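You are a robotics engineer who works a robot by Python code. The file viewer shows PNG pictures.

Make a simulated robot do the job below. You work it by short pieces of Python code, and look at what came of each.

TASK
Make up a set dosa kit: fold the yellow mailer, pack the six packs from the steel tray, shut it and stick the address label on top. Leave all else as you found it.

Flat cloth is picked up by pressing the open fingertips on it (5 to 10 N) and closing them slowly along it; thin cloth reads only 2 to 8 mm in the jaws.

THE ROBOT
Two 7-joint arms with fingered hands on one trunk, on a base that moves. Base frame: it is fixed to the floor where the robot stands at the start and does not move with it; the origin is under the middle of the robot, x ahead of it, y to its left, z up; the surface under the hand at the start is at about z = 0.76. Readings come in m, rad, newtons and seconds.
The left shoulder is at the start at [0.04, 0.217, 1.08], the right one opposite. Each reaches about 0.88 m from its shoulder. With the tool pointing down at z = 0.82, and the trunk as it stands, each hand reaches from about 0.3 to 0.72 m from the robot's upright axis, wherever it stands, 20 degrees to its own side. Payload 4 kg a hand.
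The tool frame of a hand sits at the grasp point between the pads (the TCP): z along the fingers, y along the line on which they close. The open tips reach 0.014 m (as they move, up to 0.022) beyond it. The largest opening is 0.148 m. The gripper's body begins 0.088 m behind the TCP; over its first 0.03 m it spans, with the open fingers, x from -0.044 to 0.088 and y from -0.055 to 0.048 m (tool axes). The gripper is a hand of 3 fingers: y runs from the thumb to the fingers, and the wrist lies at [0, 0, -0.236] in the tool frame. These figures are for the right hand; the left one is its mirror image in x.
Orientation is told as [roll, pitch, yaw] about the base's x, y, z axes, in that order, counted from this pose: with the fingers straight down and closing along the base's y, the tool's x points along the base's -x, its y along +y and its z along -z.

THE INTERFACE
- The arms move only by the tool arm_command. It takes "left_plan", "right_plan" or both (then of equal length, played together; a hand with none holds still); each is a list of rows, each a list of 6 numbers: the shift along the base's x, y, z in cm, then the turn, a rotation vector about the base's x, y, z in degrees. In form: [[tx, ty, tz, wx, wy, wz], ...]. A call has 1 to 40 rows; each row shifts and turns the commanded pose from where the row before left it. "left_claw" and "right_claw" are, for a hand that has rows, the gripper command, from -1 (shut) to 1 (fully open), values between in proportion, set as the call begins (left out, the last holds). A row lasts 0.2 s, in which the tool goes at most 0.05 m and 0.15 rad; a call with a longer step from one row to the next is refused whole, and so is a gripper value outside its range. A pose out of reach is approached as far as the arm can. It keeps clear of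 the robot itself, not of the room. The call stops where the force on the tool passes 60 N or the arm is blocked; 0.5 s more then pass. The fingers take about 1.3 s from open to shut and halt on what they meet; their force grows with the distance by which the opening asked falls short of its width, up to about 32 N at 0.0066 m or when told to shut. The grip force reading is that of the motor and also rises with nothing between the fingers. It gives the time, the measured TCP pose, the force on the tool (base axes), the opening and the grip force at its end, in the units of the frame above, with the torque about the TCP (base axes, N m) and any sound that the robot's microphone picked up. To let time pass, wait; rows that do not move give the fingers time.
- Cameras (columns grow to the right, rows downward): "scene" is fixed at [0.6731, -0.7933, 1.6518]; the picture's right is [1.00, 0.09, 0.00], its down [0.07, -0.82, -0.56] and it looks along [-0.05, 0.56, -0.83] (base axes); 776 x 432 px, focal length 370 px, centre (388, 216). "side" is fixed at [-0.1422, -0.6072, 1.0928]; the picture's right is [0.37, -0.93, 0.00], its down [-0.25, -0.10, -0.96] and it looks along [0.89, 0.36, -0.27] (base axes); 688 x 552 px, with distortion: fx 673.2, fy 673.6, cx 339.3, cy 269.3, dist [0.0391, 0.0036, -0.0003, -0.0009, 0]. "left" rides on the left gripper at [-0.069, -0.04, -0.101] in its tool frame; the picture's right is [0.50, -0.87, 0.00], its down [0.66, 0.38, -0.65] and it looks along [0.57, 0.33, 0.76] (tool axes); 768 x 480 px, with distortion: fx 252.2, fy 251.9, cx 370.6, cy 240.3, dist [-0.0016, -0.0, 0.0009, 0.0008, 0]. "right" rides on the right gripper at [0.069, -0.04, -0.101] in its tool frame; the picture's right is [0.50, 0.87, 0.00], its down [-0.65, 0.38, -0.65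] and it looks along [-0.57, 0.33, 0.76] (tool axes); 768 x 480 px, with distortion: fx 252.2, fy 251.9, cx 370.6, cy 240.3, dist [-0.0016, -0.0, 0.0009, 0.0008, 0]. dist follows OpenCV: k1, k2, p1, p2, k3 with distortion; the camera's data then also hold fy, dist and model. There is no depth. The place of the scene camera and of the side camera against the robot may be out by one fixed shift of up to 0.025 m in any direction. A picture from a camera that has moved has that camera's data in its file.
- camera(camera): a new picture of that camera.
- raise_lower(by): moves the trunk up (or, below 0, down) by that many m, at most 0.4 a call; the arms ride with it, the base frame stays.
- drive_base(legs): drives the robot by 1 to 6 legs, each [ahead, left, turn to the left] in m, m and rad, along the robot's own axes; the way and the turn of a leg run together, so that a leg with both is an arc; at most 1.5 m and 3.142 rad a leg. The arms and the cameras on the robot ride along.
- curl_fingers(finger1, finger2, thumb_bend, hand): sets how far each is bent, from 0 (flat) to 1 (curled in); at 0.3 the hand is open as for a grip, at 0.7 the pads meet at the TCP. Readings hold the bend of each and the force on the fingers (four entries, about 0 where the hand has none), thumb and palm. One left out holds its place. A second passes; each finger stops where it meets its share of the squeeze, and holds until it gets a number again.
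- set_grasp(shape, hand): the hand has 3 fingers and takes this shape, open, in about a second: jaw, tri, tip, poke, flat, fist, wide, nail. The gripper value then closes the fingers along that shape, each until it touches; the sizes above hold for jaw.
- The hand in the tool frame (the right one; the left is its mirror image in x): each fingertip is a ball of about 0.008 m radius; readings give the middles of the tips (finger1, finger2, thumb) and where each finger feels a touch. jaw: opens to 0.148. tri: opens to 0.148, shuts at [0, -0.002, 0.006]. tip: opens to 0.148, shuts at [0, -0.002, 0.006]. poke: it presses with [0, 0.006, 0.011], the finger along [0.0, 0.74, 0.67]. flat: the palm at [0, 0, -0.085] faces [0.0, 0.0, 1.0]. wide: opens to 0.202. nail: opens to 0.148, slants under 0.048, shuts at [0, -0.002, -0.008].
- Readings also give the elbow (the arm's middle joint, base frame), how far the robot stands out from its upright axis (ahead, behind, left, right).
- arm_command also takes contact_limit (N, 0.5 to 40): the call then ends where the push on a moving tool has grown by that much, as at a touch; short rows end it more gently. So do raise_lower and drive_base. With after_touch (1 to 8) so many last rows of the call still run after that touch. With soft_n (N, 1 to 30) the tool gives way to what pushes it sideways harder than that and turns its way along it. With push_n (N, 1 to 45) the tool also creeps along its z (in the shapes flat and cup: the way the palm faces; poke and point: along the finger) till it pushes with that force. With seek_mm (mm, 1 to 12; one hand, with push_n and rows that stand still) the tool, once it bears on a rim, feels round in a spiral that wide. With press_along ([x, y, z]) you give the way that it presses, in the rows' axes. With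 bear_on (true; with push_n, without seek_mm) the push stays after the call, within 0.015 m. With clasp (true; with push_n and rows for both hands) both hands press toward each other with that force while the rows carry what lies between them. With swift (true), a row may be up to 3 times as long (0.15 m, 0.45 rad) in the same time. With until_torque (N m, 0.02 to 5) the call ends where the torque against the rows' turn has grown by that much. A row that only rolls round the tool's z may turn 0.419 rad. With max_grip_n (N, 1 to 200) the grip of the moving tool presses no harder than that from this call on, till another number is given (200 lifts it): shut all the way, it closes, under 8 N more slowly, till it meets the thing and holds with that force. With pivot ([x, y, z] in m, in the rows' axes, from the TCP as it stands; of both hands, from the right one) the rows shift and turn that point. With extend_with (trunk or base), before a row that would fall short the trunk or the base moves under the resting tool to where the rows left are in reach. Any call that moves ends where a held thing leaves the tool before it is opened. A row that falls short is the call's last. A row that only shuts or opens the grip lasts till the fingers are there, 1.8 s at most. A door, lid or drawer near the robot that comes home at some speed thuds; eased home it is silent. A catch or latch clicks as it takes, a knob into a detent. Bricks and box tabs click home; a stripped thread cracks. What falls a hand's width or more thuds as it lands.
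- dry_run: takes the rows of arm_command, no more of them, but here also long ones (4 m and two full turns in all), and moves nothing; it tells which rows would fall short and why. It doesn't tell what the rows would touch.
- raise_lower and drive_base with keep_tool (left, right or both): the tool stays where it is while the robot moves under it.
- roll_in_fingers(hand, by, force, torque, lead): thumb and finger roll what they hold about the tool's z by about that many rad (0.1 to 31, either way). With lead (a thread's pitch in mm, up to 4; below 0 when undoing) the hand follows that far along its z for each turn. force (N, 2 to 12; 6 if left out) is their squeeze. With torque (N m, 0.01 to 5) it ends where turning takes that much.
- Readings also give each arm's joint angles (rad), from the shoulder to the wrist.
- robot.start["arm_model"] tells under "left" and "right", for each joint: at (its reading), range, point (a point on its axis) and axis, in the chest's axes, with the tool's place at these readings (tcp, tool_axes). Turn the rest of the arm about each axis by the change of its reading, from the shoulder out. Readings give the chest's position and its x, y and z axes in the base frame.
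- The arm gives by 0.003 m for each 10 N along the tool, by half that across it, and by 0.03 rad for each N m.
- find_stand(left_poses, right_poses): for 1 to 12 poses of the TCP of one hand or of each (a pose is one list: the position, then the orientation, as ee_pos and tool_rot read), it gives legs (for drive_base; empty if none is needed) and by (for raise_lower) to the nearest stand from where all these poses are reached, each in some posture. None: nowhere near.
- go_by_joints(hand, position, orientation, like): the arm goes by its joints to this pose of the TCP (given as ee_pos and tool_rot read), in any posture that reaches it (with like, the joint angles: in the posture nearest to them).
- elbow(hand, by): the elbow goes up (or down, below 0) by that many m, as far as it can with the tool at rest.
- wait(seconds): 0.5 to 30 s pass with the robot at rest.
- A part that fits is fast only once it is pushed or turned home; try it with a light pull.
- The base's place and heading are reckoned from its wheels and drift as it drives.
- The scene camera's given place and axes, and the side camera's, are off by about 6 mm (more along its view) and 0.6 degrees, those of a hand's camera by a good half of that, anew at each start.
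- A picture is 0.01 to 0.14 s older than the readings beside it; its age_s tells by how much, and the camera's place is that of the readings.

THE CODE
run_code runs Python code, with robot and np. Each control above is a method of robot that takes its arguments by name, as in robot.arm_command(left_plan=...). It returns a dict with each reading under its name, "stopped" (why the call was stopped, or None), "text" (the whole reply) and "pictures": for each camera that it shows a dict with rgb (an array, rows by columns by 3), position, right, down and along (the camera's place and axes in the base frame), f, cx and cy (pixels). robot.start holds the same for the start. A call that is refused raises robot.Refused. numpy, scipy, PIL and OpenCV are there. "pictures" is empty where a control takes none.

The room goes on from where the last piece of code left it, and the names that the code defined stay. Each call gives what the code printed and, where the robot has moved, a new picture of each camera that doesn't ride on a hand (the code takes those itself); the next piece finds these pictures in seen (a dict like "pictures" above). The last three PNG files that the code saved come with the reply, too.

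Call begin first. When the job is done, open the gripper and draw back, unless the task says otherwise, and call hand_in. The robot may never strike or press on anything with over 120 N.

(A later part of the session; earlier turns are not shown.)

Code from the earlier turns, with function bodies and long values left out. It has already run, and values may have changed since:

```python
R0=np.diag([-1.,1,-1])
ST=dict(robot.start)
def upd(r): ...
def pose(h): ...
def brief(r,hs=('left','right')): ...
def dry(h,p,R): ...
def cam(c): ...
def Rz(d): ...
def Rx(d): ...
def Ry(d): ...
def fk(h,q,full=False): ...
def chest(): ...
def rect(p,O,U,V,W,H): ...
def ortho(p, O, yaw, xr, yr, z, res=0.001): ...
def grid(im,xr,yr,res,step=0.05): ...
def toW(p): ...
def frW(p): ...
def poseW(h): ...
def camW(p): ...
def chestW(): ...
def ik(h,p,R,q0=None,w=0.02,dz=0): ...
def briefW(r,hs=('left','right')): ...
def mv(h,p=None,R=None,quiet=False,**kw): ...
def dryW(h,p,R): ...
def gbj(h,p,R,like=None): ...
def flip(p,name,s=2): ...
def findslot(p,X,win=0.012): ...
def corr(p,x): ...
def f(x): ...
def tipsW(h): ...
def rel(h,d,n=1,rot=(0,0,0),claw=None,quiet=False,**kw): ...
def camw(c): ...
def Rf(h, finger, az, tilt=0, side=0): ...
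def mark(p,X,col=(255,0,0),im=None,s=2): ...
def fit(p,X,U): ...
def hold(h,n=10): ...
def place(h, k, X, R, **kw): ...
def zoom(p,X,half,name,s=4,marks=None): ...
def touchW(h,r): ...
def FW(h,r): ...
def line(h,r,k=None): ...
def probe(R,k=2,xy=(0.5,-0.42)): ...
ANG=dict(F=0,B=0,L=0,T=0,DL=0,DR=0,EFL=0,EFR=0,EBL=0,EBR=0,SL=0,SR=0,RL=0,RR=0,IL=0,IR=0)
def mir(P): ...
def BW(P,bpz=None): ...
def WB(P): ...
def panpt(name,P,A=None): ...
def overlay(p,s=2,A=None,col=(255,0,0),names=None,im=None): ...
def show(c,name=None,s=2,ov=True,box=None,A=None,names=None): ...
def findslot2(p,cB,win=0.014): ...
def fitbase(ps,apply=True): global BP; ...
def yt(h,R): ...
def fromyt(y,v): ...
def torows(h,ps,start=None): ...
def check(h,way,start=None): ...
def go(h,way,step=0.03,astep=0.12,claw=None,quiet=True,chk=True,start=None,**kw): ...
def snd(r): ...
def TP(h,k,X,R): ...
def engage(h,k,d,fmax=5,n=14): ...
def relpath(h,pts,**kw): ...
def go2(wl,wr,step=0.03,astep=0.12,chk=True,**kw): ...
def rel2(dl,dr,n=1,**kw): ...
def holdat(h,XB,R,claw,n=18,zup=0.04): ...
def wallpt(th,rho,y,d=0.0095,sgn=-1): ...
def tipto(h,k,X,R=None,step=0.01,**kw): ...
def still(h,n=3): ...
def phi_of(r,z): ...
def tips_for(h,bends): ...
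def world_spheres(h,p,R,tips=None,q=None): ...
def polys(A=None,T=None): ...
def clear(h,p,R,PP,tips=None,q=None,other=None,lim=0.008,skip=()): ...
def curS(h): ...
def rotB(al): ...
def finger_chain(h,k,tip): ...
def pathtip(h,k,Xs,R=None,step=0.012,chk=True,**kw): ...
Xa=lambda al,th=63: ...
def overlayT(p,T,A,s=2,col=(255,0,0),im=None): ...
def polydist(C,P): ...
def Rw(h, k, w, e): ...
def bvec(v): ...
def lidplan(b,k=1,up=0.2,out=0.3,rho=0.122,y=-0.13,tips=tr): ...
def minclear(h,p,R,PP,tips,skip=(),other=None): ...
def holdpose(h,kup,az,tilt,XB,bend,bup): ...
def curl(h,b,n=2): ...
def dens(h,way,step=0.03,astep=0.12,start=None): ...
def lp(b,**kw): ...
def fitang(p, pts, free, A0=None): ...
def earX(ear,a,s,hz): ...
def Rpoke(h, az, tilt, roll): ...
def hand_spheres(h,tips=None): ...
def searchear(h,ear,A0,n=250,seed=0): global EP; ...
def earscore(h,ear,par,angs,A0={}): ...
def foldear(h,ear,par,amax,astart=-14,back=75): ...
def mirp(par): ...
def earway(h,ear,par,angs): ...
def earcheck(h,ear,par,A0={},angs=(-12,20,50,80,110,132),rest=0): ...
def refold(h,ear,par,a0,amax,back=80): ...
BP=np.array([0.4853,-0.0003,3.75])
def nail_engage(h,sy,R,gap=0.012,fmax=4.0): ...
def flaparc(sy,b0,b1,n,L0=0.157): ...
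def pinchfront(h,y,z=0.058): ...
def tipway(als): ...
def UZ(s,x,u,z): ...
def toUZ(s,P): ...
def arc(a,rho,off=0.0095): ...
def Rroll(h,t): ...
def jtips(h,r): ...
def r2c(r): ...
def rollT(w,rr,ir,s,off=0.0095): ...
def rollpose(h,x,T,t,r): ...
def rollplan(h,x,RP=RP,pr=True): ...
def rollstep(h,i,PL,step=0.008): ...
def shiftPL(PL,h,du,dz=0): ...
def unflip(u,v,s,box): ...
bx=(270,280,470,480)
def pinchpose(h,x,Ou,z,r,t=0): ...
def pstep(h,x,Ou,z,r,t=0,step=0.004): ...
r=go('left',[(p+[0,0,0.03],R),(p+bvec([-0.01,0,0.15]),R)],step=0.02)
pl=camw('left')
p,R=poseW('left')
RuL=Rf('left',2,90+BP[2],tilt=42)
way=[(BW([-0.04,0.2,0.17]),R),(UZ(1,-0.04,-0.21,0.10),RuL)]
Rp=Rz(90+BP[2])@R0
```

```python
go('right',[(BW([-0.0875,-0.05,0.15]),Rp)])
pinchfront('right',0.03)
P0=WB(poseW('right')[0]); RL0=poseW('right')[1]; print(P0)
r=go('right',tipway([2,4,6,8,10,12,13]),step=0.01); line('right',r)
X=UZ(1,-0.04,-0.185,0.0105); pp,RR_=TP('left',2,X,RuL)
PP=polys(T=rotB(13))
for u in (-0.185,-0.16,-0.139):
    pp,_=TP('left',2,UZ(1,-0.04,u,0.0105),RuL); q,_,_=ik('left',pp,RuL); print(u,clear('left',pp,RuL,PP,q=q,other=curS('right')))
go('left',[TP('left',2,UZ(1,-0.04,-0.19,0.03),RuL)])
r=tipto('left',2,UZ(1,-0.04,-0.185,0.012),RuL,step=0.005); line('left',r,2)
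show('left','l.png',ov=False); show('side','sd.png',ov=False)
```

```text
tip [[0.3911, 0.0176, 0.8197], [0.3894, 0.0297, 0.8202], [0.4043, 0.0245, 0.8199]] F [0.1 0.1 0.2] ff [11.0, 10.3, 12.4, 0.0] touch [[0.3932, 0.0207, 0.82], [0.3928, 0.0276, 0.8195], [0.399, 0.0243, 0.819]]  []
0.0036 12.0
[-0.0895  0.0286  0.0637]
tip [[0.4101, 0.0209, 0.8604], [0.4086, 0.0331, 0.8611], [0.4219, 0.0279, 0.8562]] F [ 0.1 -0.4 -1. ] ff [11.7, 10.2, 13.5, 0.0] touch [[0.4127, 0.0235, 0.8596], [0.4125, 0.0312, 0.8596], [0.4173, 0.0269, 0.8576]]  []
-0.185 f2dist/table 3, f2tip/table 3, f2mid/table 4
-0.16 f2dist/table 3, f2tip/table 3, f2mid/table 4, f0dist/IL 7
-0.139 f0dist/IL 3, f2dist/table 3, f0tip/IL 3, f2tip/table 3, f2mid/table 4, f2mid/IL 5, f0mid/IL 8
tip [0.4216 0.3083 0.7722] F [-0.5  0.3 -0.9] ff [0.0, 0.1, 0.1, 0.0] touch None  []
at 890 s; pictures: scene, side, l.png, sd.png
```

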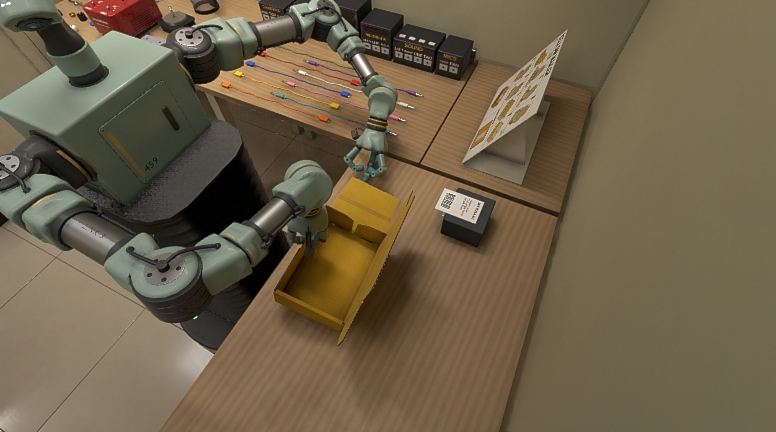

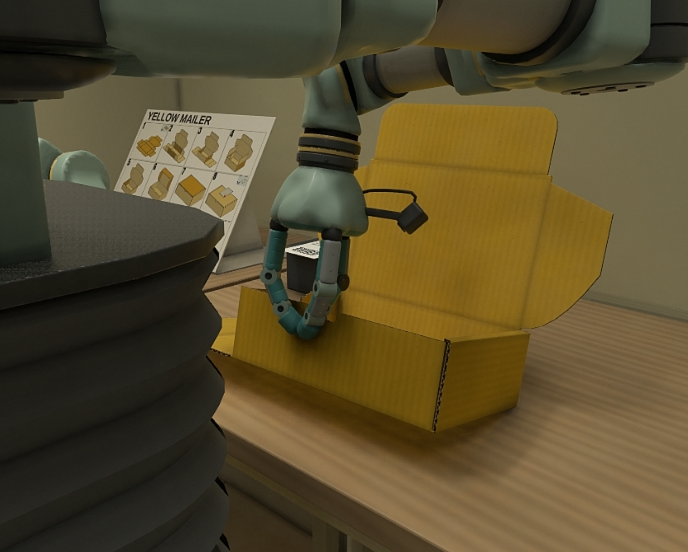

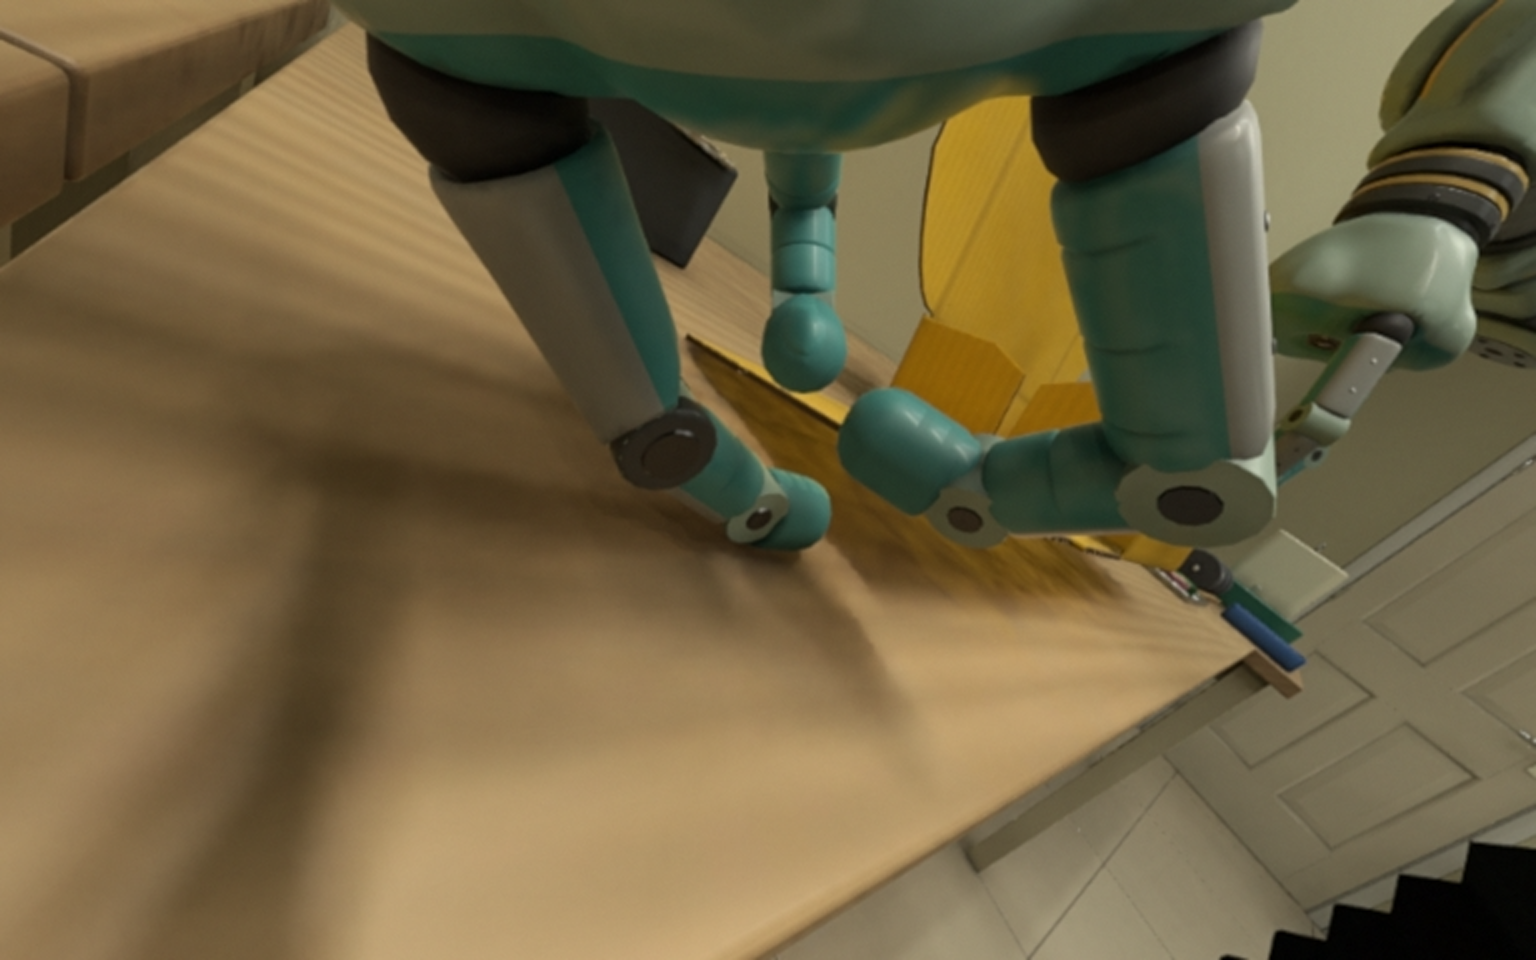

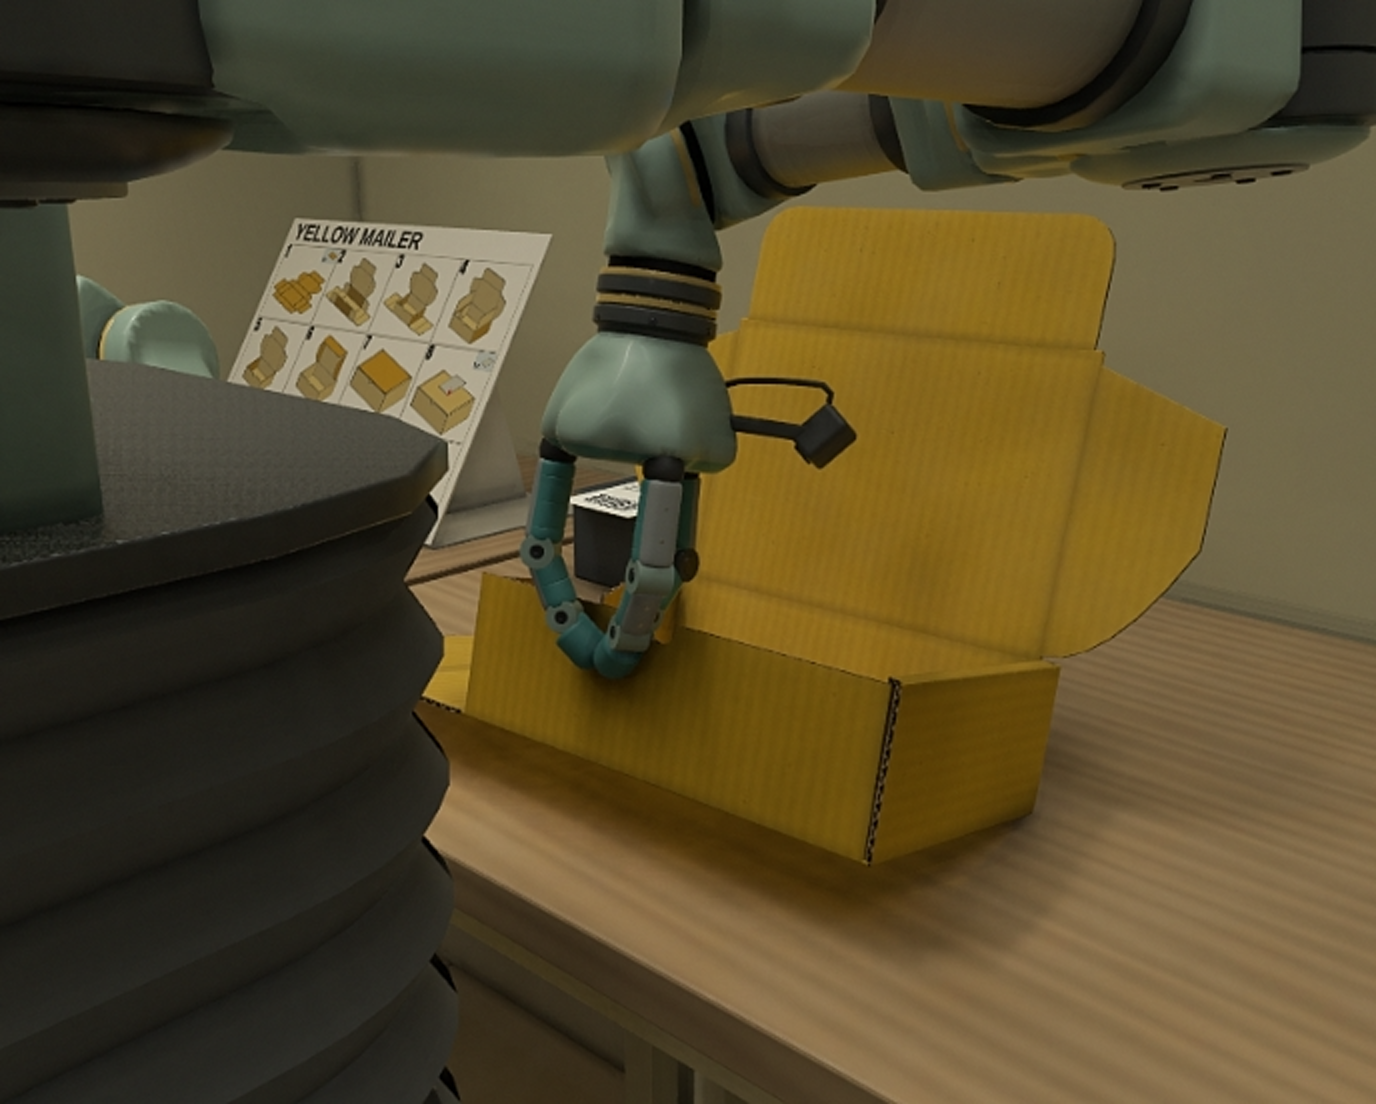

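```python
r=tipto('left',2,UZ(1,-0.04,-0.16,0.0112),RuL,step=0.005); line('left',r,2)
r=go('right',tipway([12]),step=0.01)
r=tipto('left',2,UZ(1,-0.04,-0.139,0.0112),RuL,step=0.005); line('left',r,2)
r=go('right',tipway([10,8,6,4,2,0]),step=0.01); line('right',r); line('left',r,2)
show('left','l.png',A={'SL':7}); show('side','sd.png',A={'SL':7})
```

```text
tip [0.425  0.2876 0.7729] F [-0.   0.1  0.9] ff [0.0, 0.0, 0.1, 0.0] touch None  []
tip [0.4258 0.2641 0.7708] F [ 0.2 -0.  -0.7] ff [0.0, 0.0, 0.0, 0.1] touch None  []
tip [[0.3929, 0.0176, 0.8202], [0.3924, 0.0304, 0.8203], [0.4062, 0.0249, 0.8188]] F [0.8 0.7 0.4] ff [10.9, 10.3, 15.7, 0.0] touch [[0.3973, 0.0203, 0.8204], [0.3957, 0.0282, 0.8204], [0.4018, 0.0241, 0.8188]]  []
tip [0.4258 0.2642 0.7706] F [0.5 0.5 0.2] ff [0.0, 0.1, 0.6, 0.1] touch [None, None, [0.4251, 0.2635, 0.7782]]  []
at 895 s; pictures: scene, side, l.png, sd.png
```

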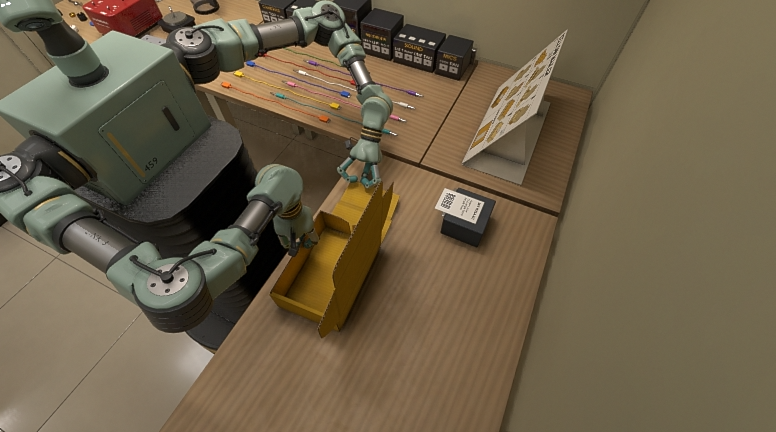

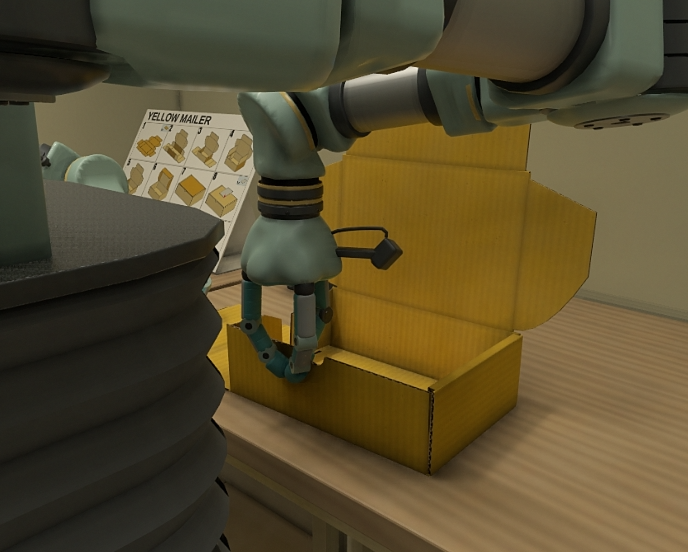

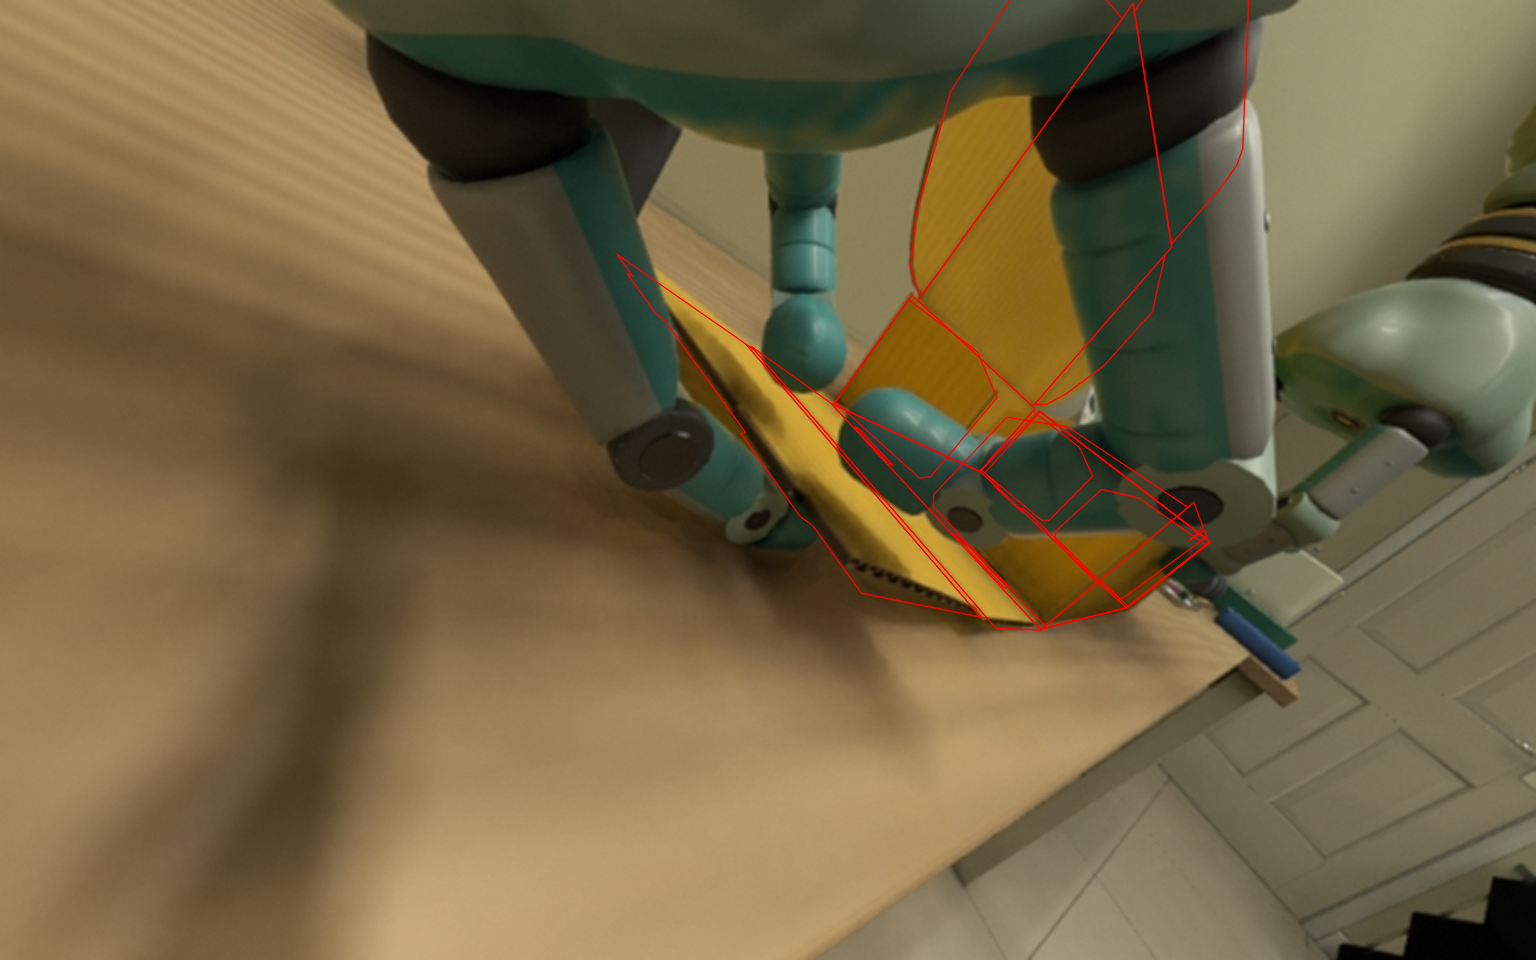

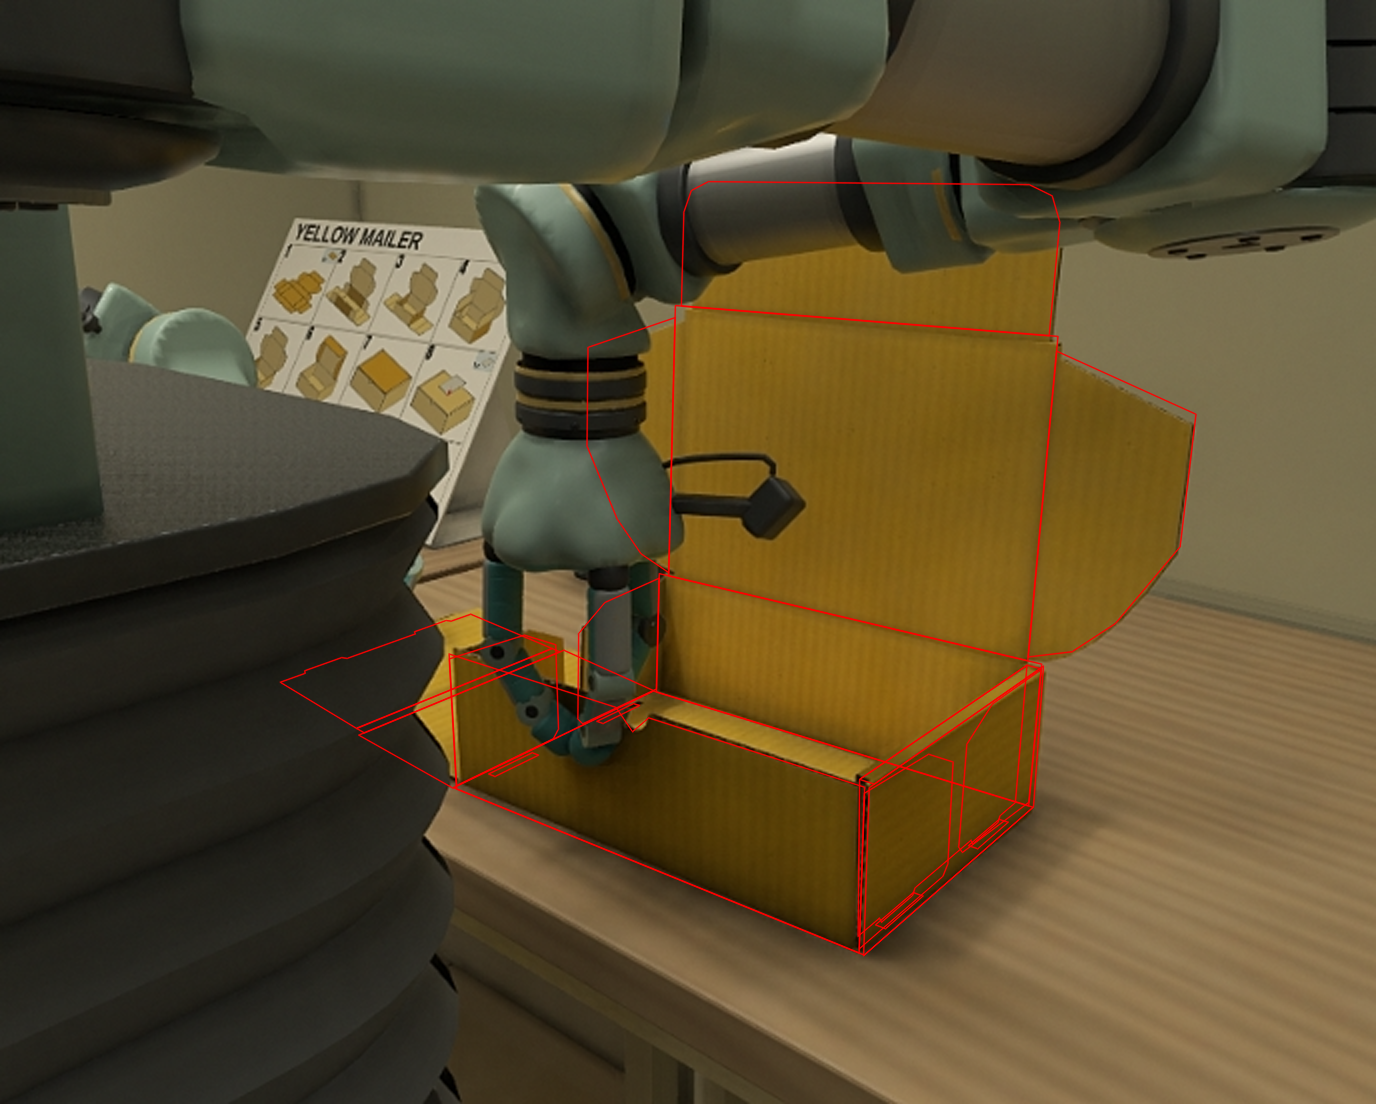

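```python
r=rel('right',[0,0,0],n=3,claw=-0.3,max_grip_n=200,quiet=True); line('right',r)
p,R=poseW('right')
Rh=Rroll('right',0)
print(clear('right',BW([-0.005,-0.045,0.015]),Rh,polys({'SL':7}),tips=jtips('right',0.037),other=curS('left')))
go('right',[(p+[0,0,0.06],R),(BW([-0.012,-0.045,0.13]),Rh)],step=0.02)
holdat('right',(-0.005,-0.045),Rh,-0.2,n=22)
pr=show('right','r.png',A={'SL':7}); fitbase([pr],apply=False); show('side','sd.png',A={'SL':7}); show('scene','s.png',s=4,box=(200,100,550,432),A={'SL':7})
```

```text
tip [[0.3799, -0.006, 0.8189], [0.3757, 0.0529, 0.8192], [0.4295, 0.0267, 0.8188]] F [0.2 0.  0.2] ff [0.0, 0.0, 0.0, 0.1] touch None  []
f0tip/base 0, f1tip/base 0, f2tip/base 0, f0tip/table 2, f1tip/table 2, f2tip/table 2, f0dist/base 4
tip [[0.4539, -0.0647, 0.7717], [0.4817, -0.0072, 0.7724], [0.5186, -0.0607, 0.7723]] F [-0.6 -1.4 15.8] ff [11.5, 9.5, 1.1, 0.1] touch [[0.4544, -0.0641, 0.7636], [0.4811, -0.0063, 0.7629], [0.5209, -0.0628, 0.7622]]  []
base [0.4934 0.0055 6.7042] slots [0, 1, 3] res mm 10.9
at 905 s; pictures: scene, side, r.png, sd.png, s.png
```

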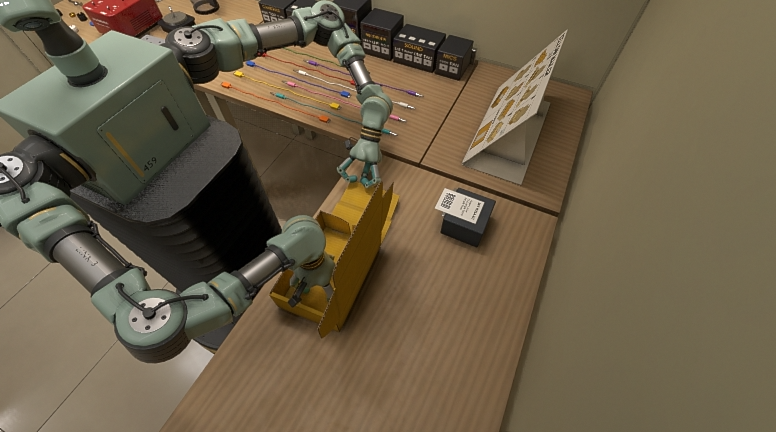

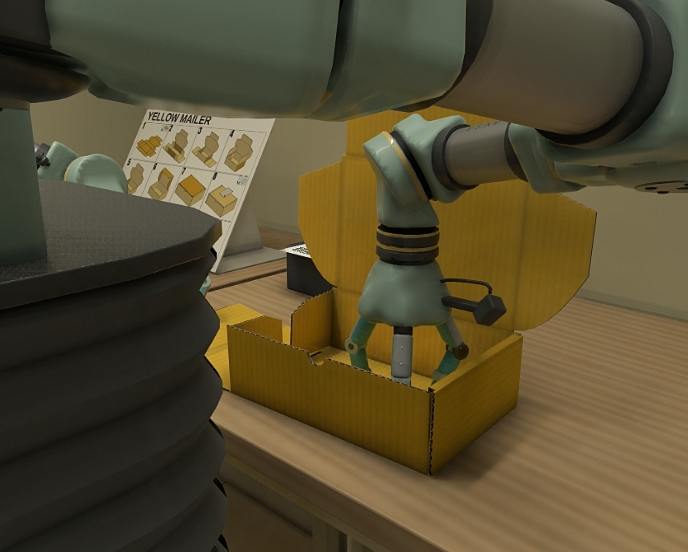

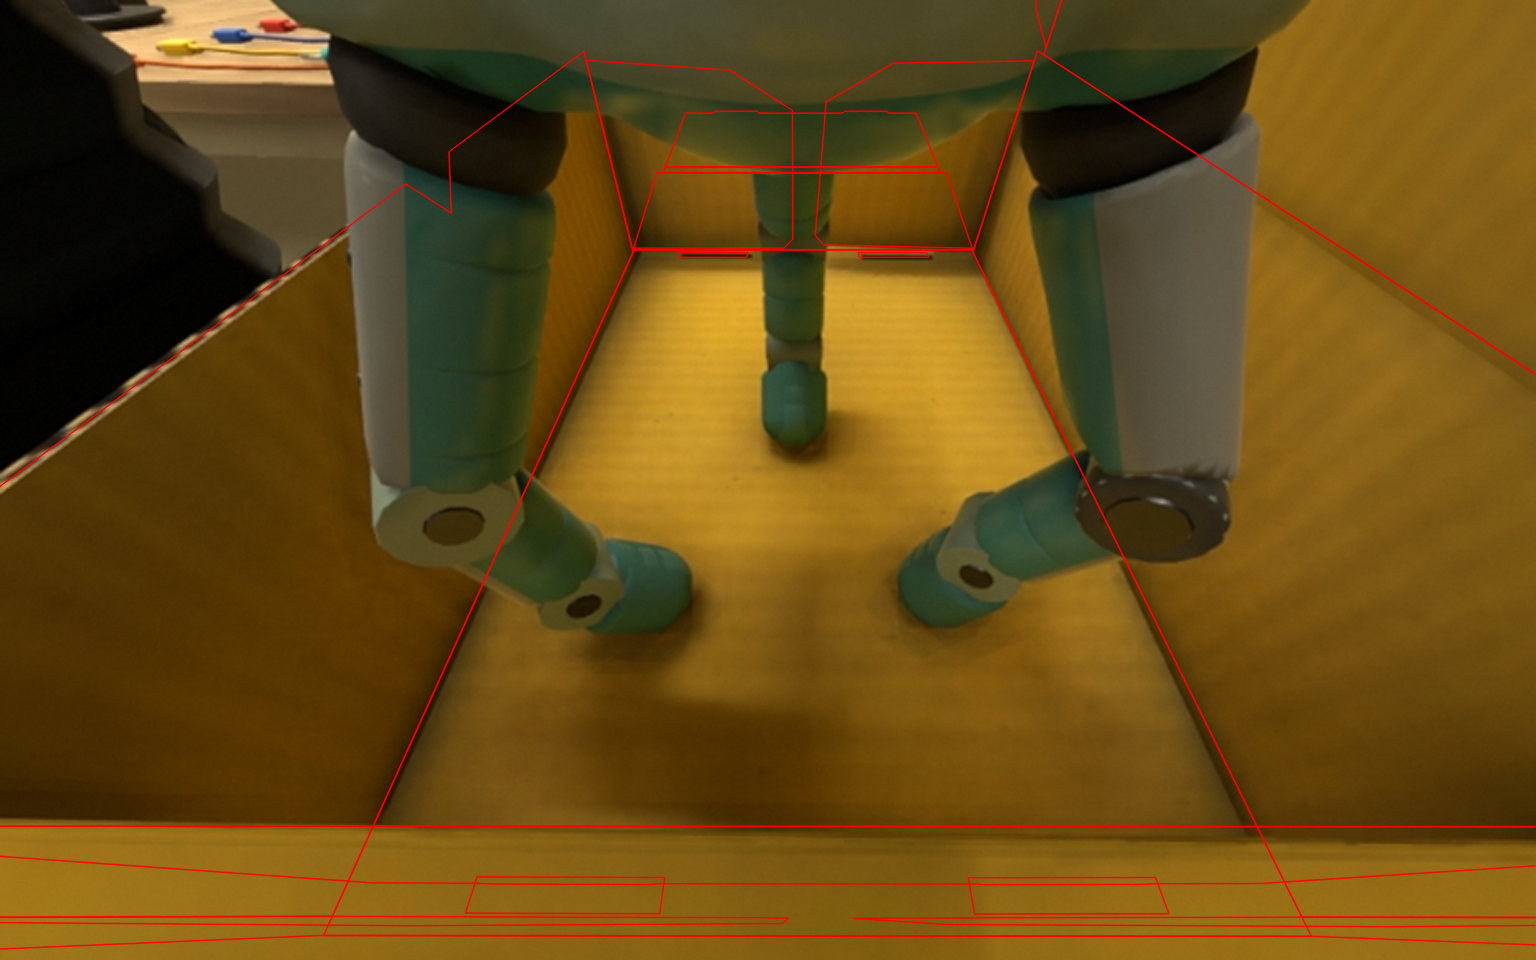

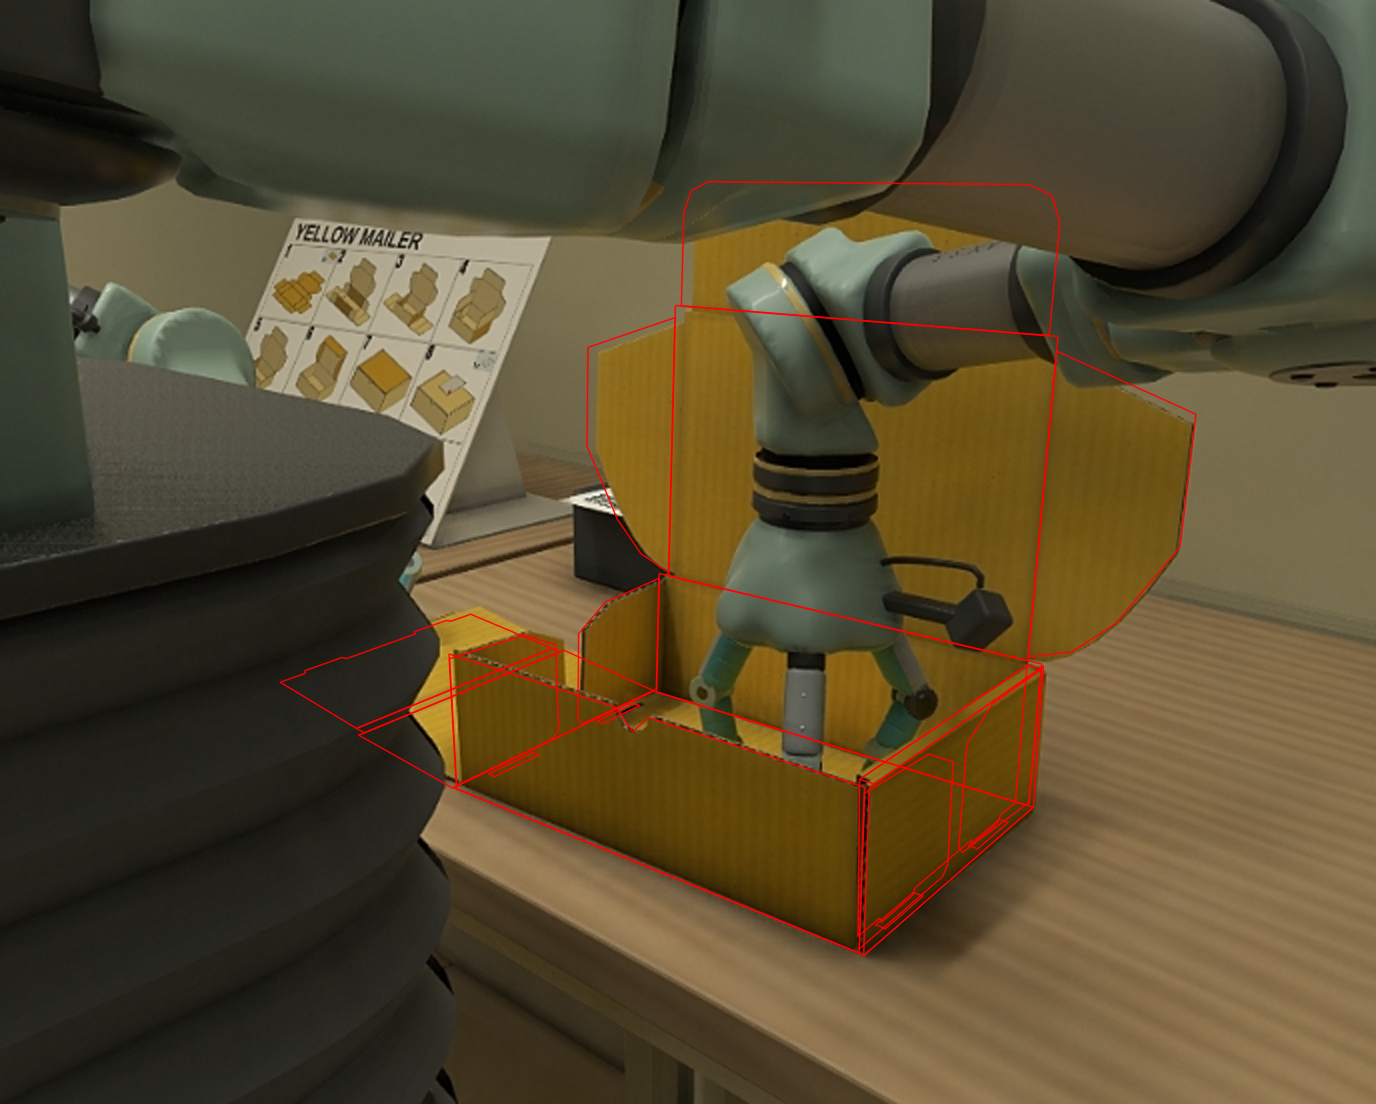

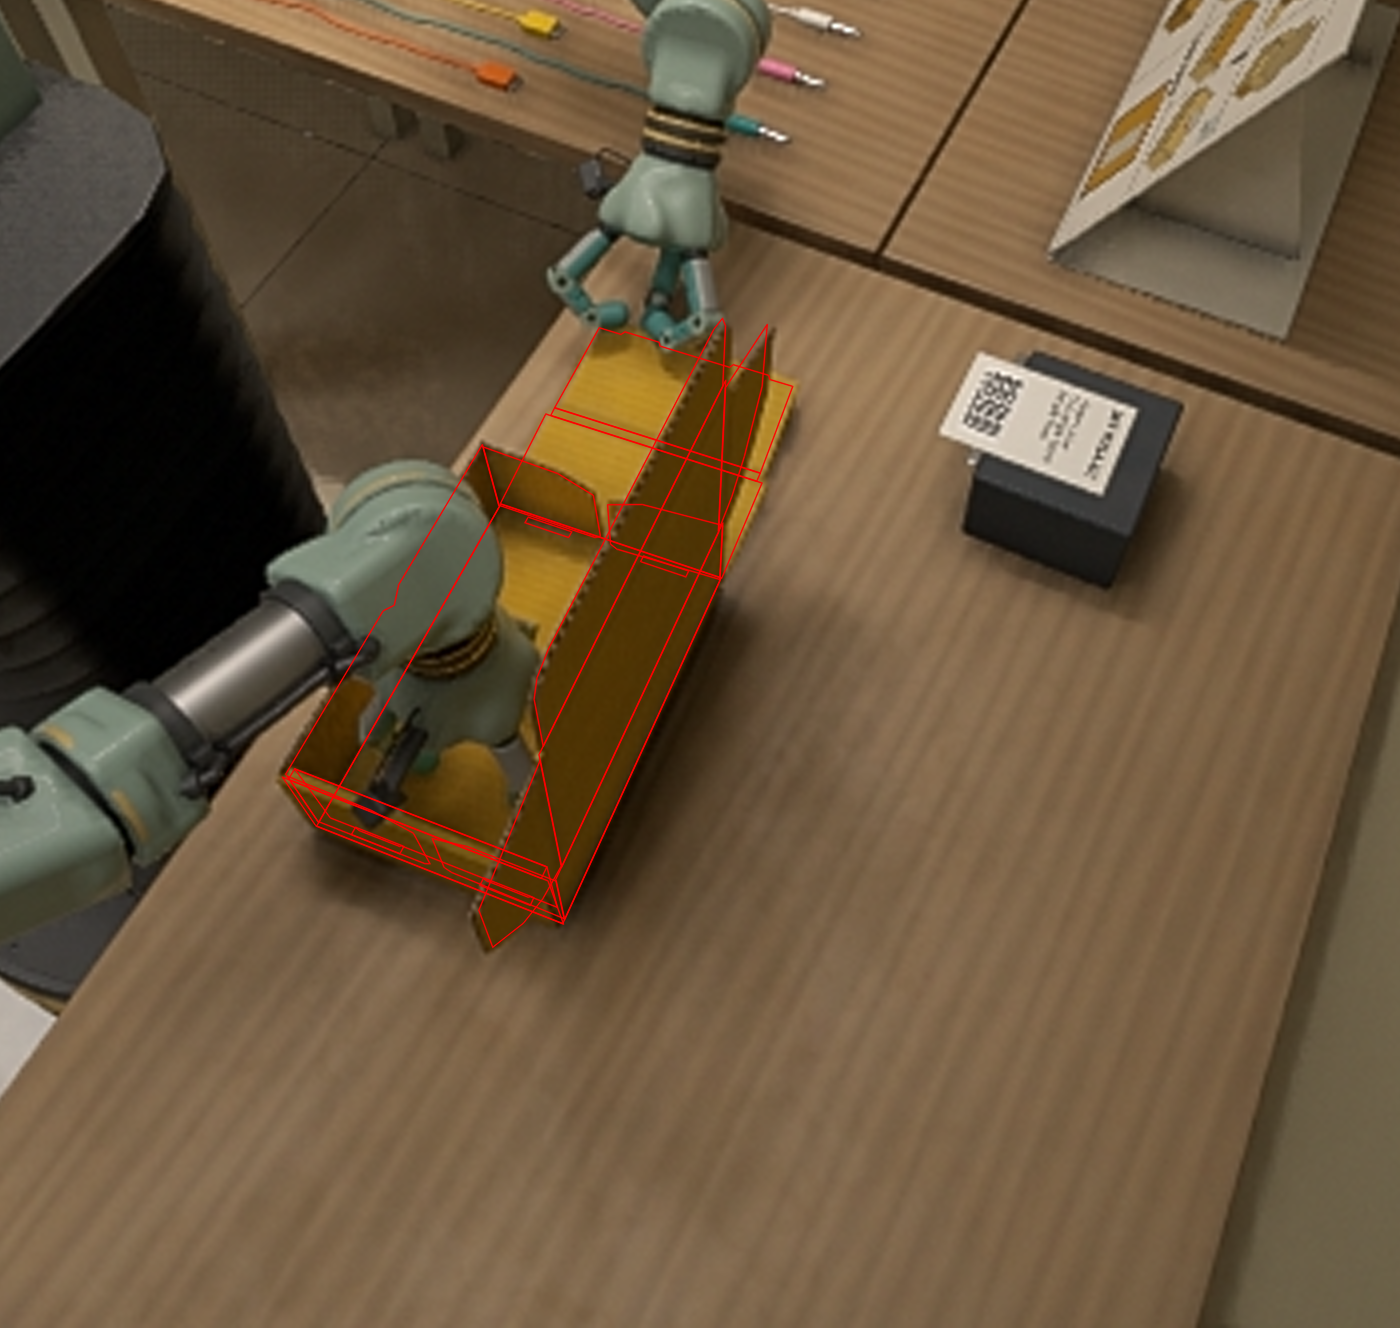

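```python
way=[TP('left',2,UZ(1,-0.042,*arc(a,0.138)),RuL) for a in [12,28,44,60,76,95]]
print(check('left',way))
for a in [12,20,28,36,44,52,60,68,76,84,90,95]:
    r=tipto('left',2,UZ(1,-0.042,*arc(a,0.138)),RuL,step=0.01)
    print(a,toUZ(1,tipsW('left')[2]).round(4),FW('left',r).round(1),FW('right',r).round(1),r['stopped'])
    if r['stopped'] or np.linalg.norm(FW('left',r))>5: break
A={'SL':88,'RL':7,'IL':7}
show('side','sd.png',s=2,A=A); show('left','l.png',s=2,A=A); show('scene','s.png',s=4,box=(200,100,550,432),A=A)
```

```text
every row is in reach
12 [-0.0436 -0.1378  0.0213] [ 0.7  0.4 -0.9] [-1.7 -1.7 23.2] None
20 [-0.0409 -0.1322  0.0369] [ 0.2  0.1 -2. ] [-0.5 -3.4 22.3] None
28 [-0.0424 -0.1256  0.0578] [-0.3 -0.1 -1.7] [-0.6 -3.8 22.8] None
36 [-0.0411 -0.1181  0.0712] [-0.8 -0.2 -0.9] [-0.6 -4.1 21.5] None
44 [-0.0432 -0.106   0.0904] [ 0.5  0.3 -1.2] [-0.3 -3.2 22.5] None
52 [-0.0434 -0.092   0.1033] [-0.   0.9 -0.3] [-1.  -3.5 21.6] None
60 [-0.0407 -0.0767  0.1141] [-0.1  1.   0.2] [-1.5 -3.4 24. ] None
68 [-0.0409 -0.0599  0.125 ] [0.1 1.4 0. ] [-1.9 -3.5 21.2] None
76 [-0.0435 -0.0426  0.1301] [ 0.   1.4 -0.8] [-0.4 -3.9 22.6] None
84 [-0.0417 -0.0249  0.1362] [-0.6  1.5  0.2] [-0.2 -3.4 21.7] None
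90 [-0.0423 -0.0091  0.1383] [ 0.5  1.6 -0.2] [-1.  -2.5 21.4] None
95 [-0.0398  0.0019  0.1391] [ 1.2  1.  -0.2] [-0.8 -3.9 22.9] None
at 918 s; pictures: scene, side, sd.png, l.png, s.png
```

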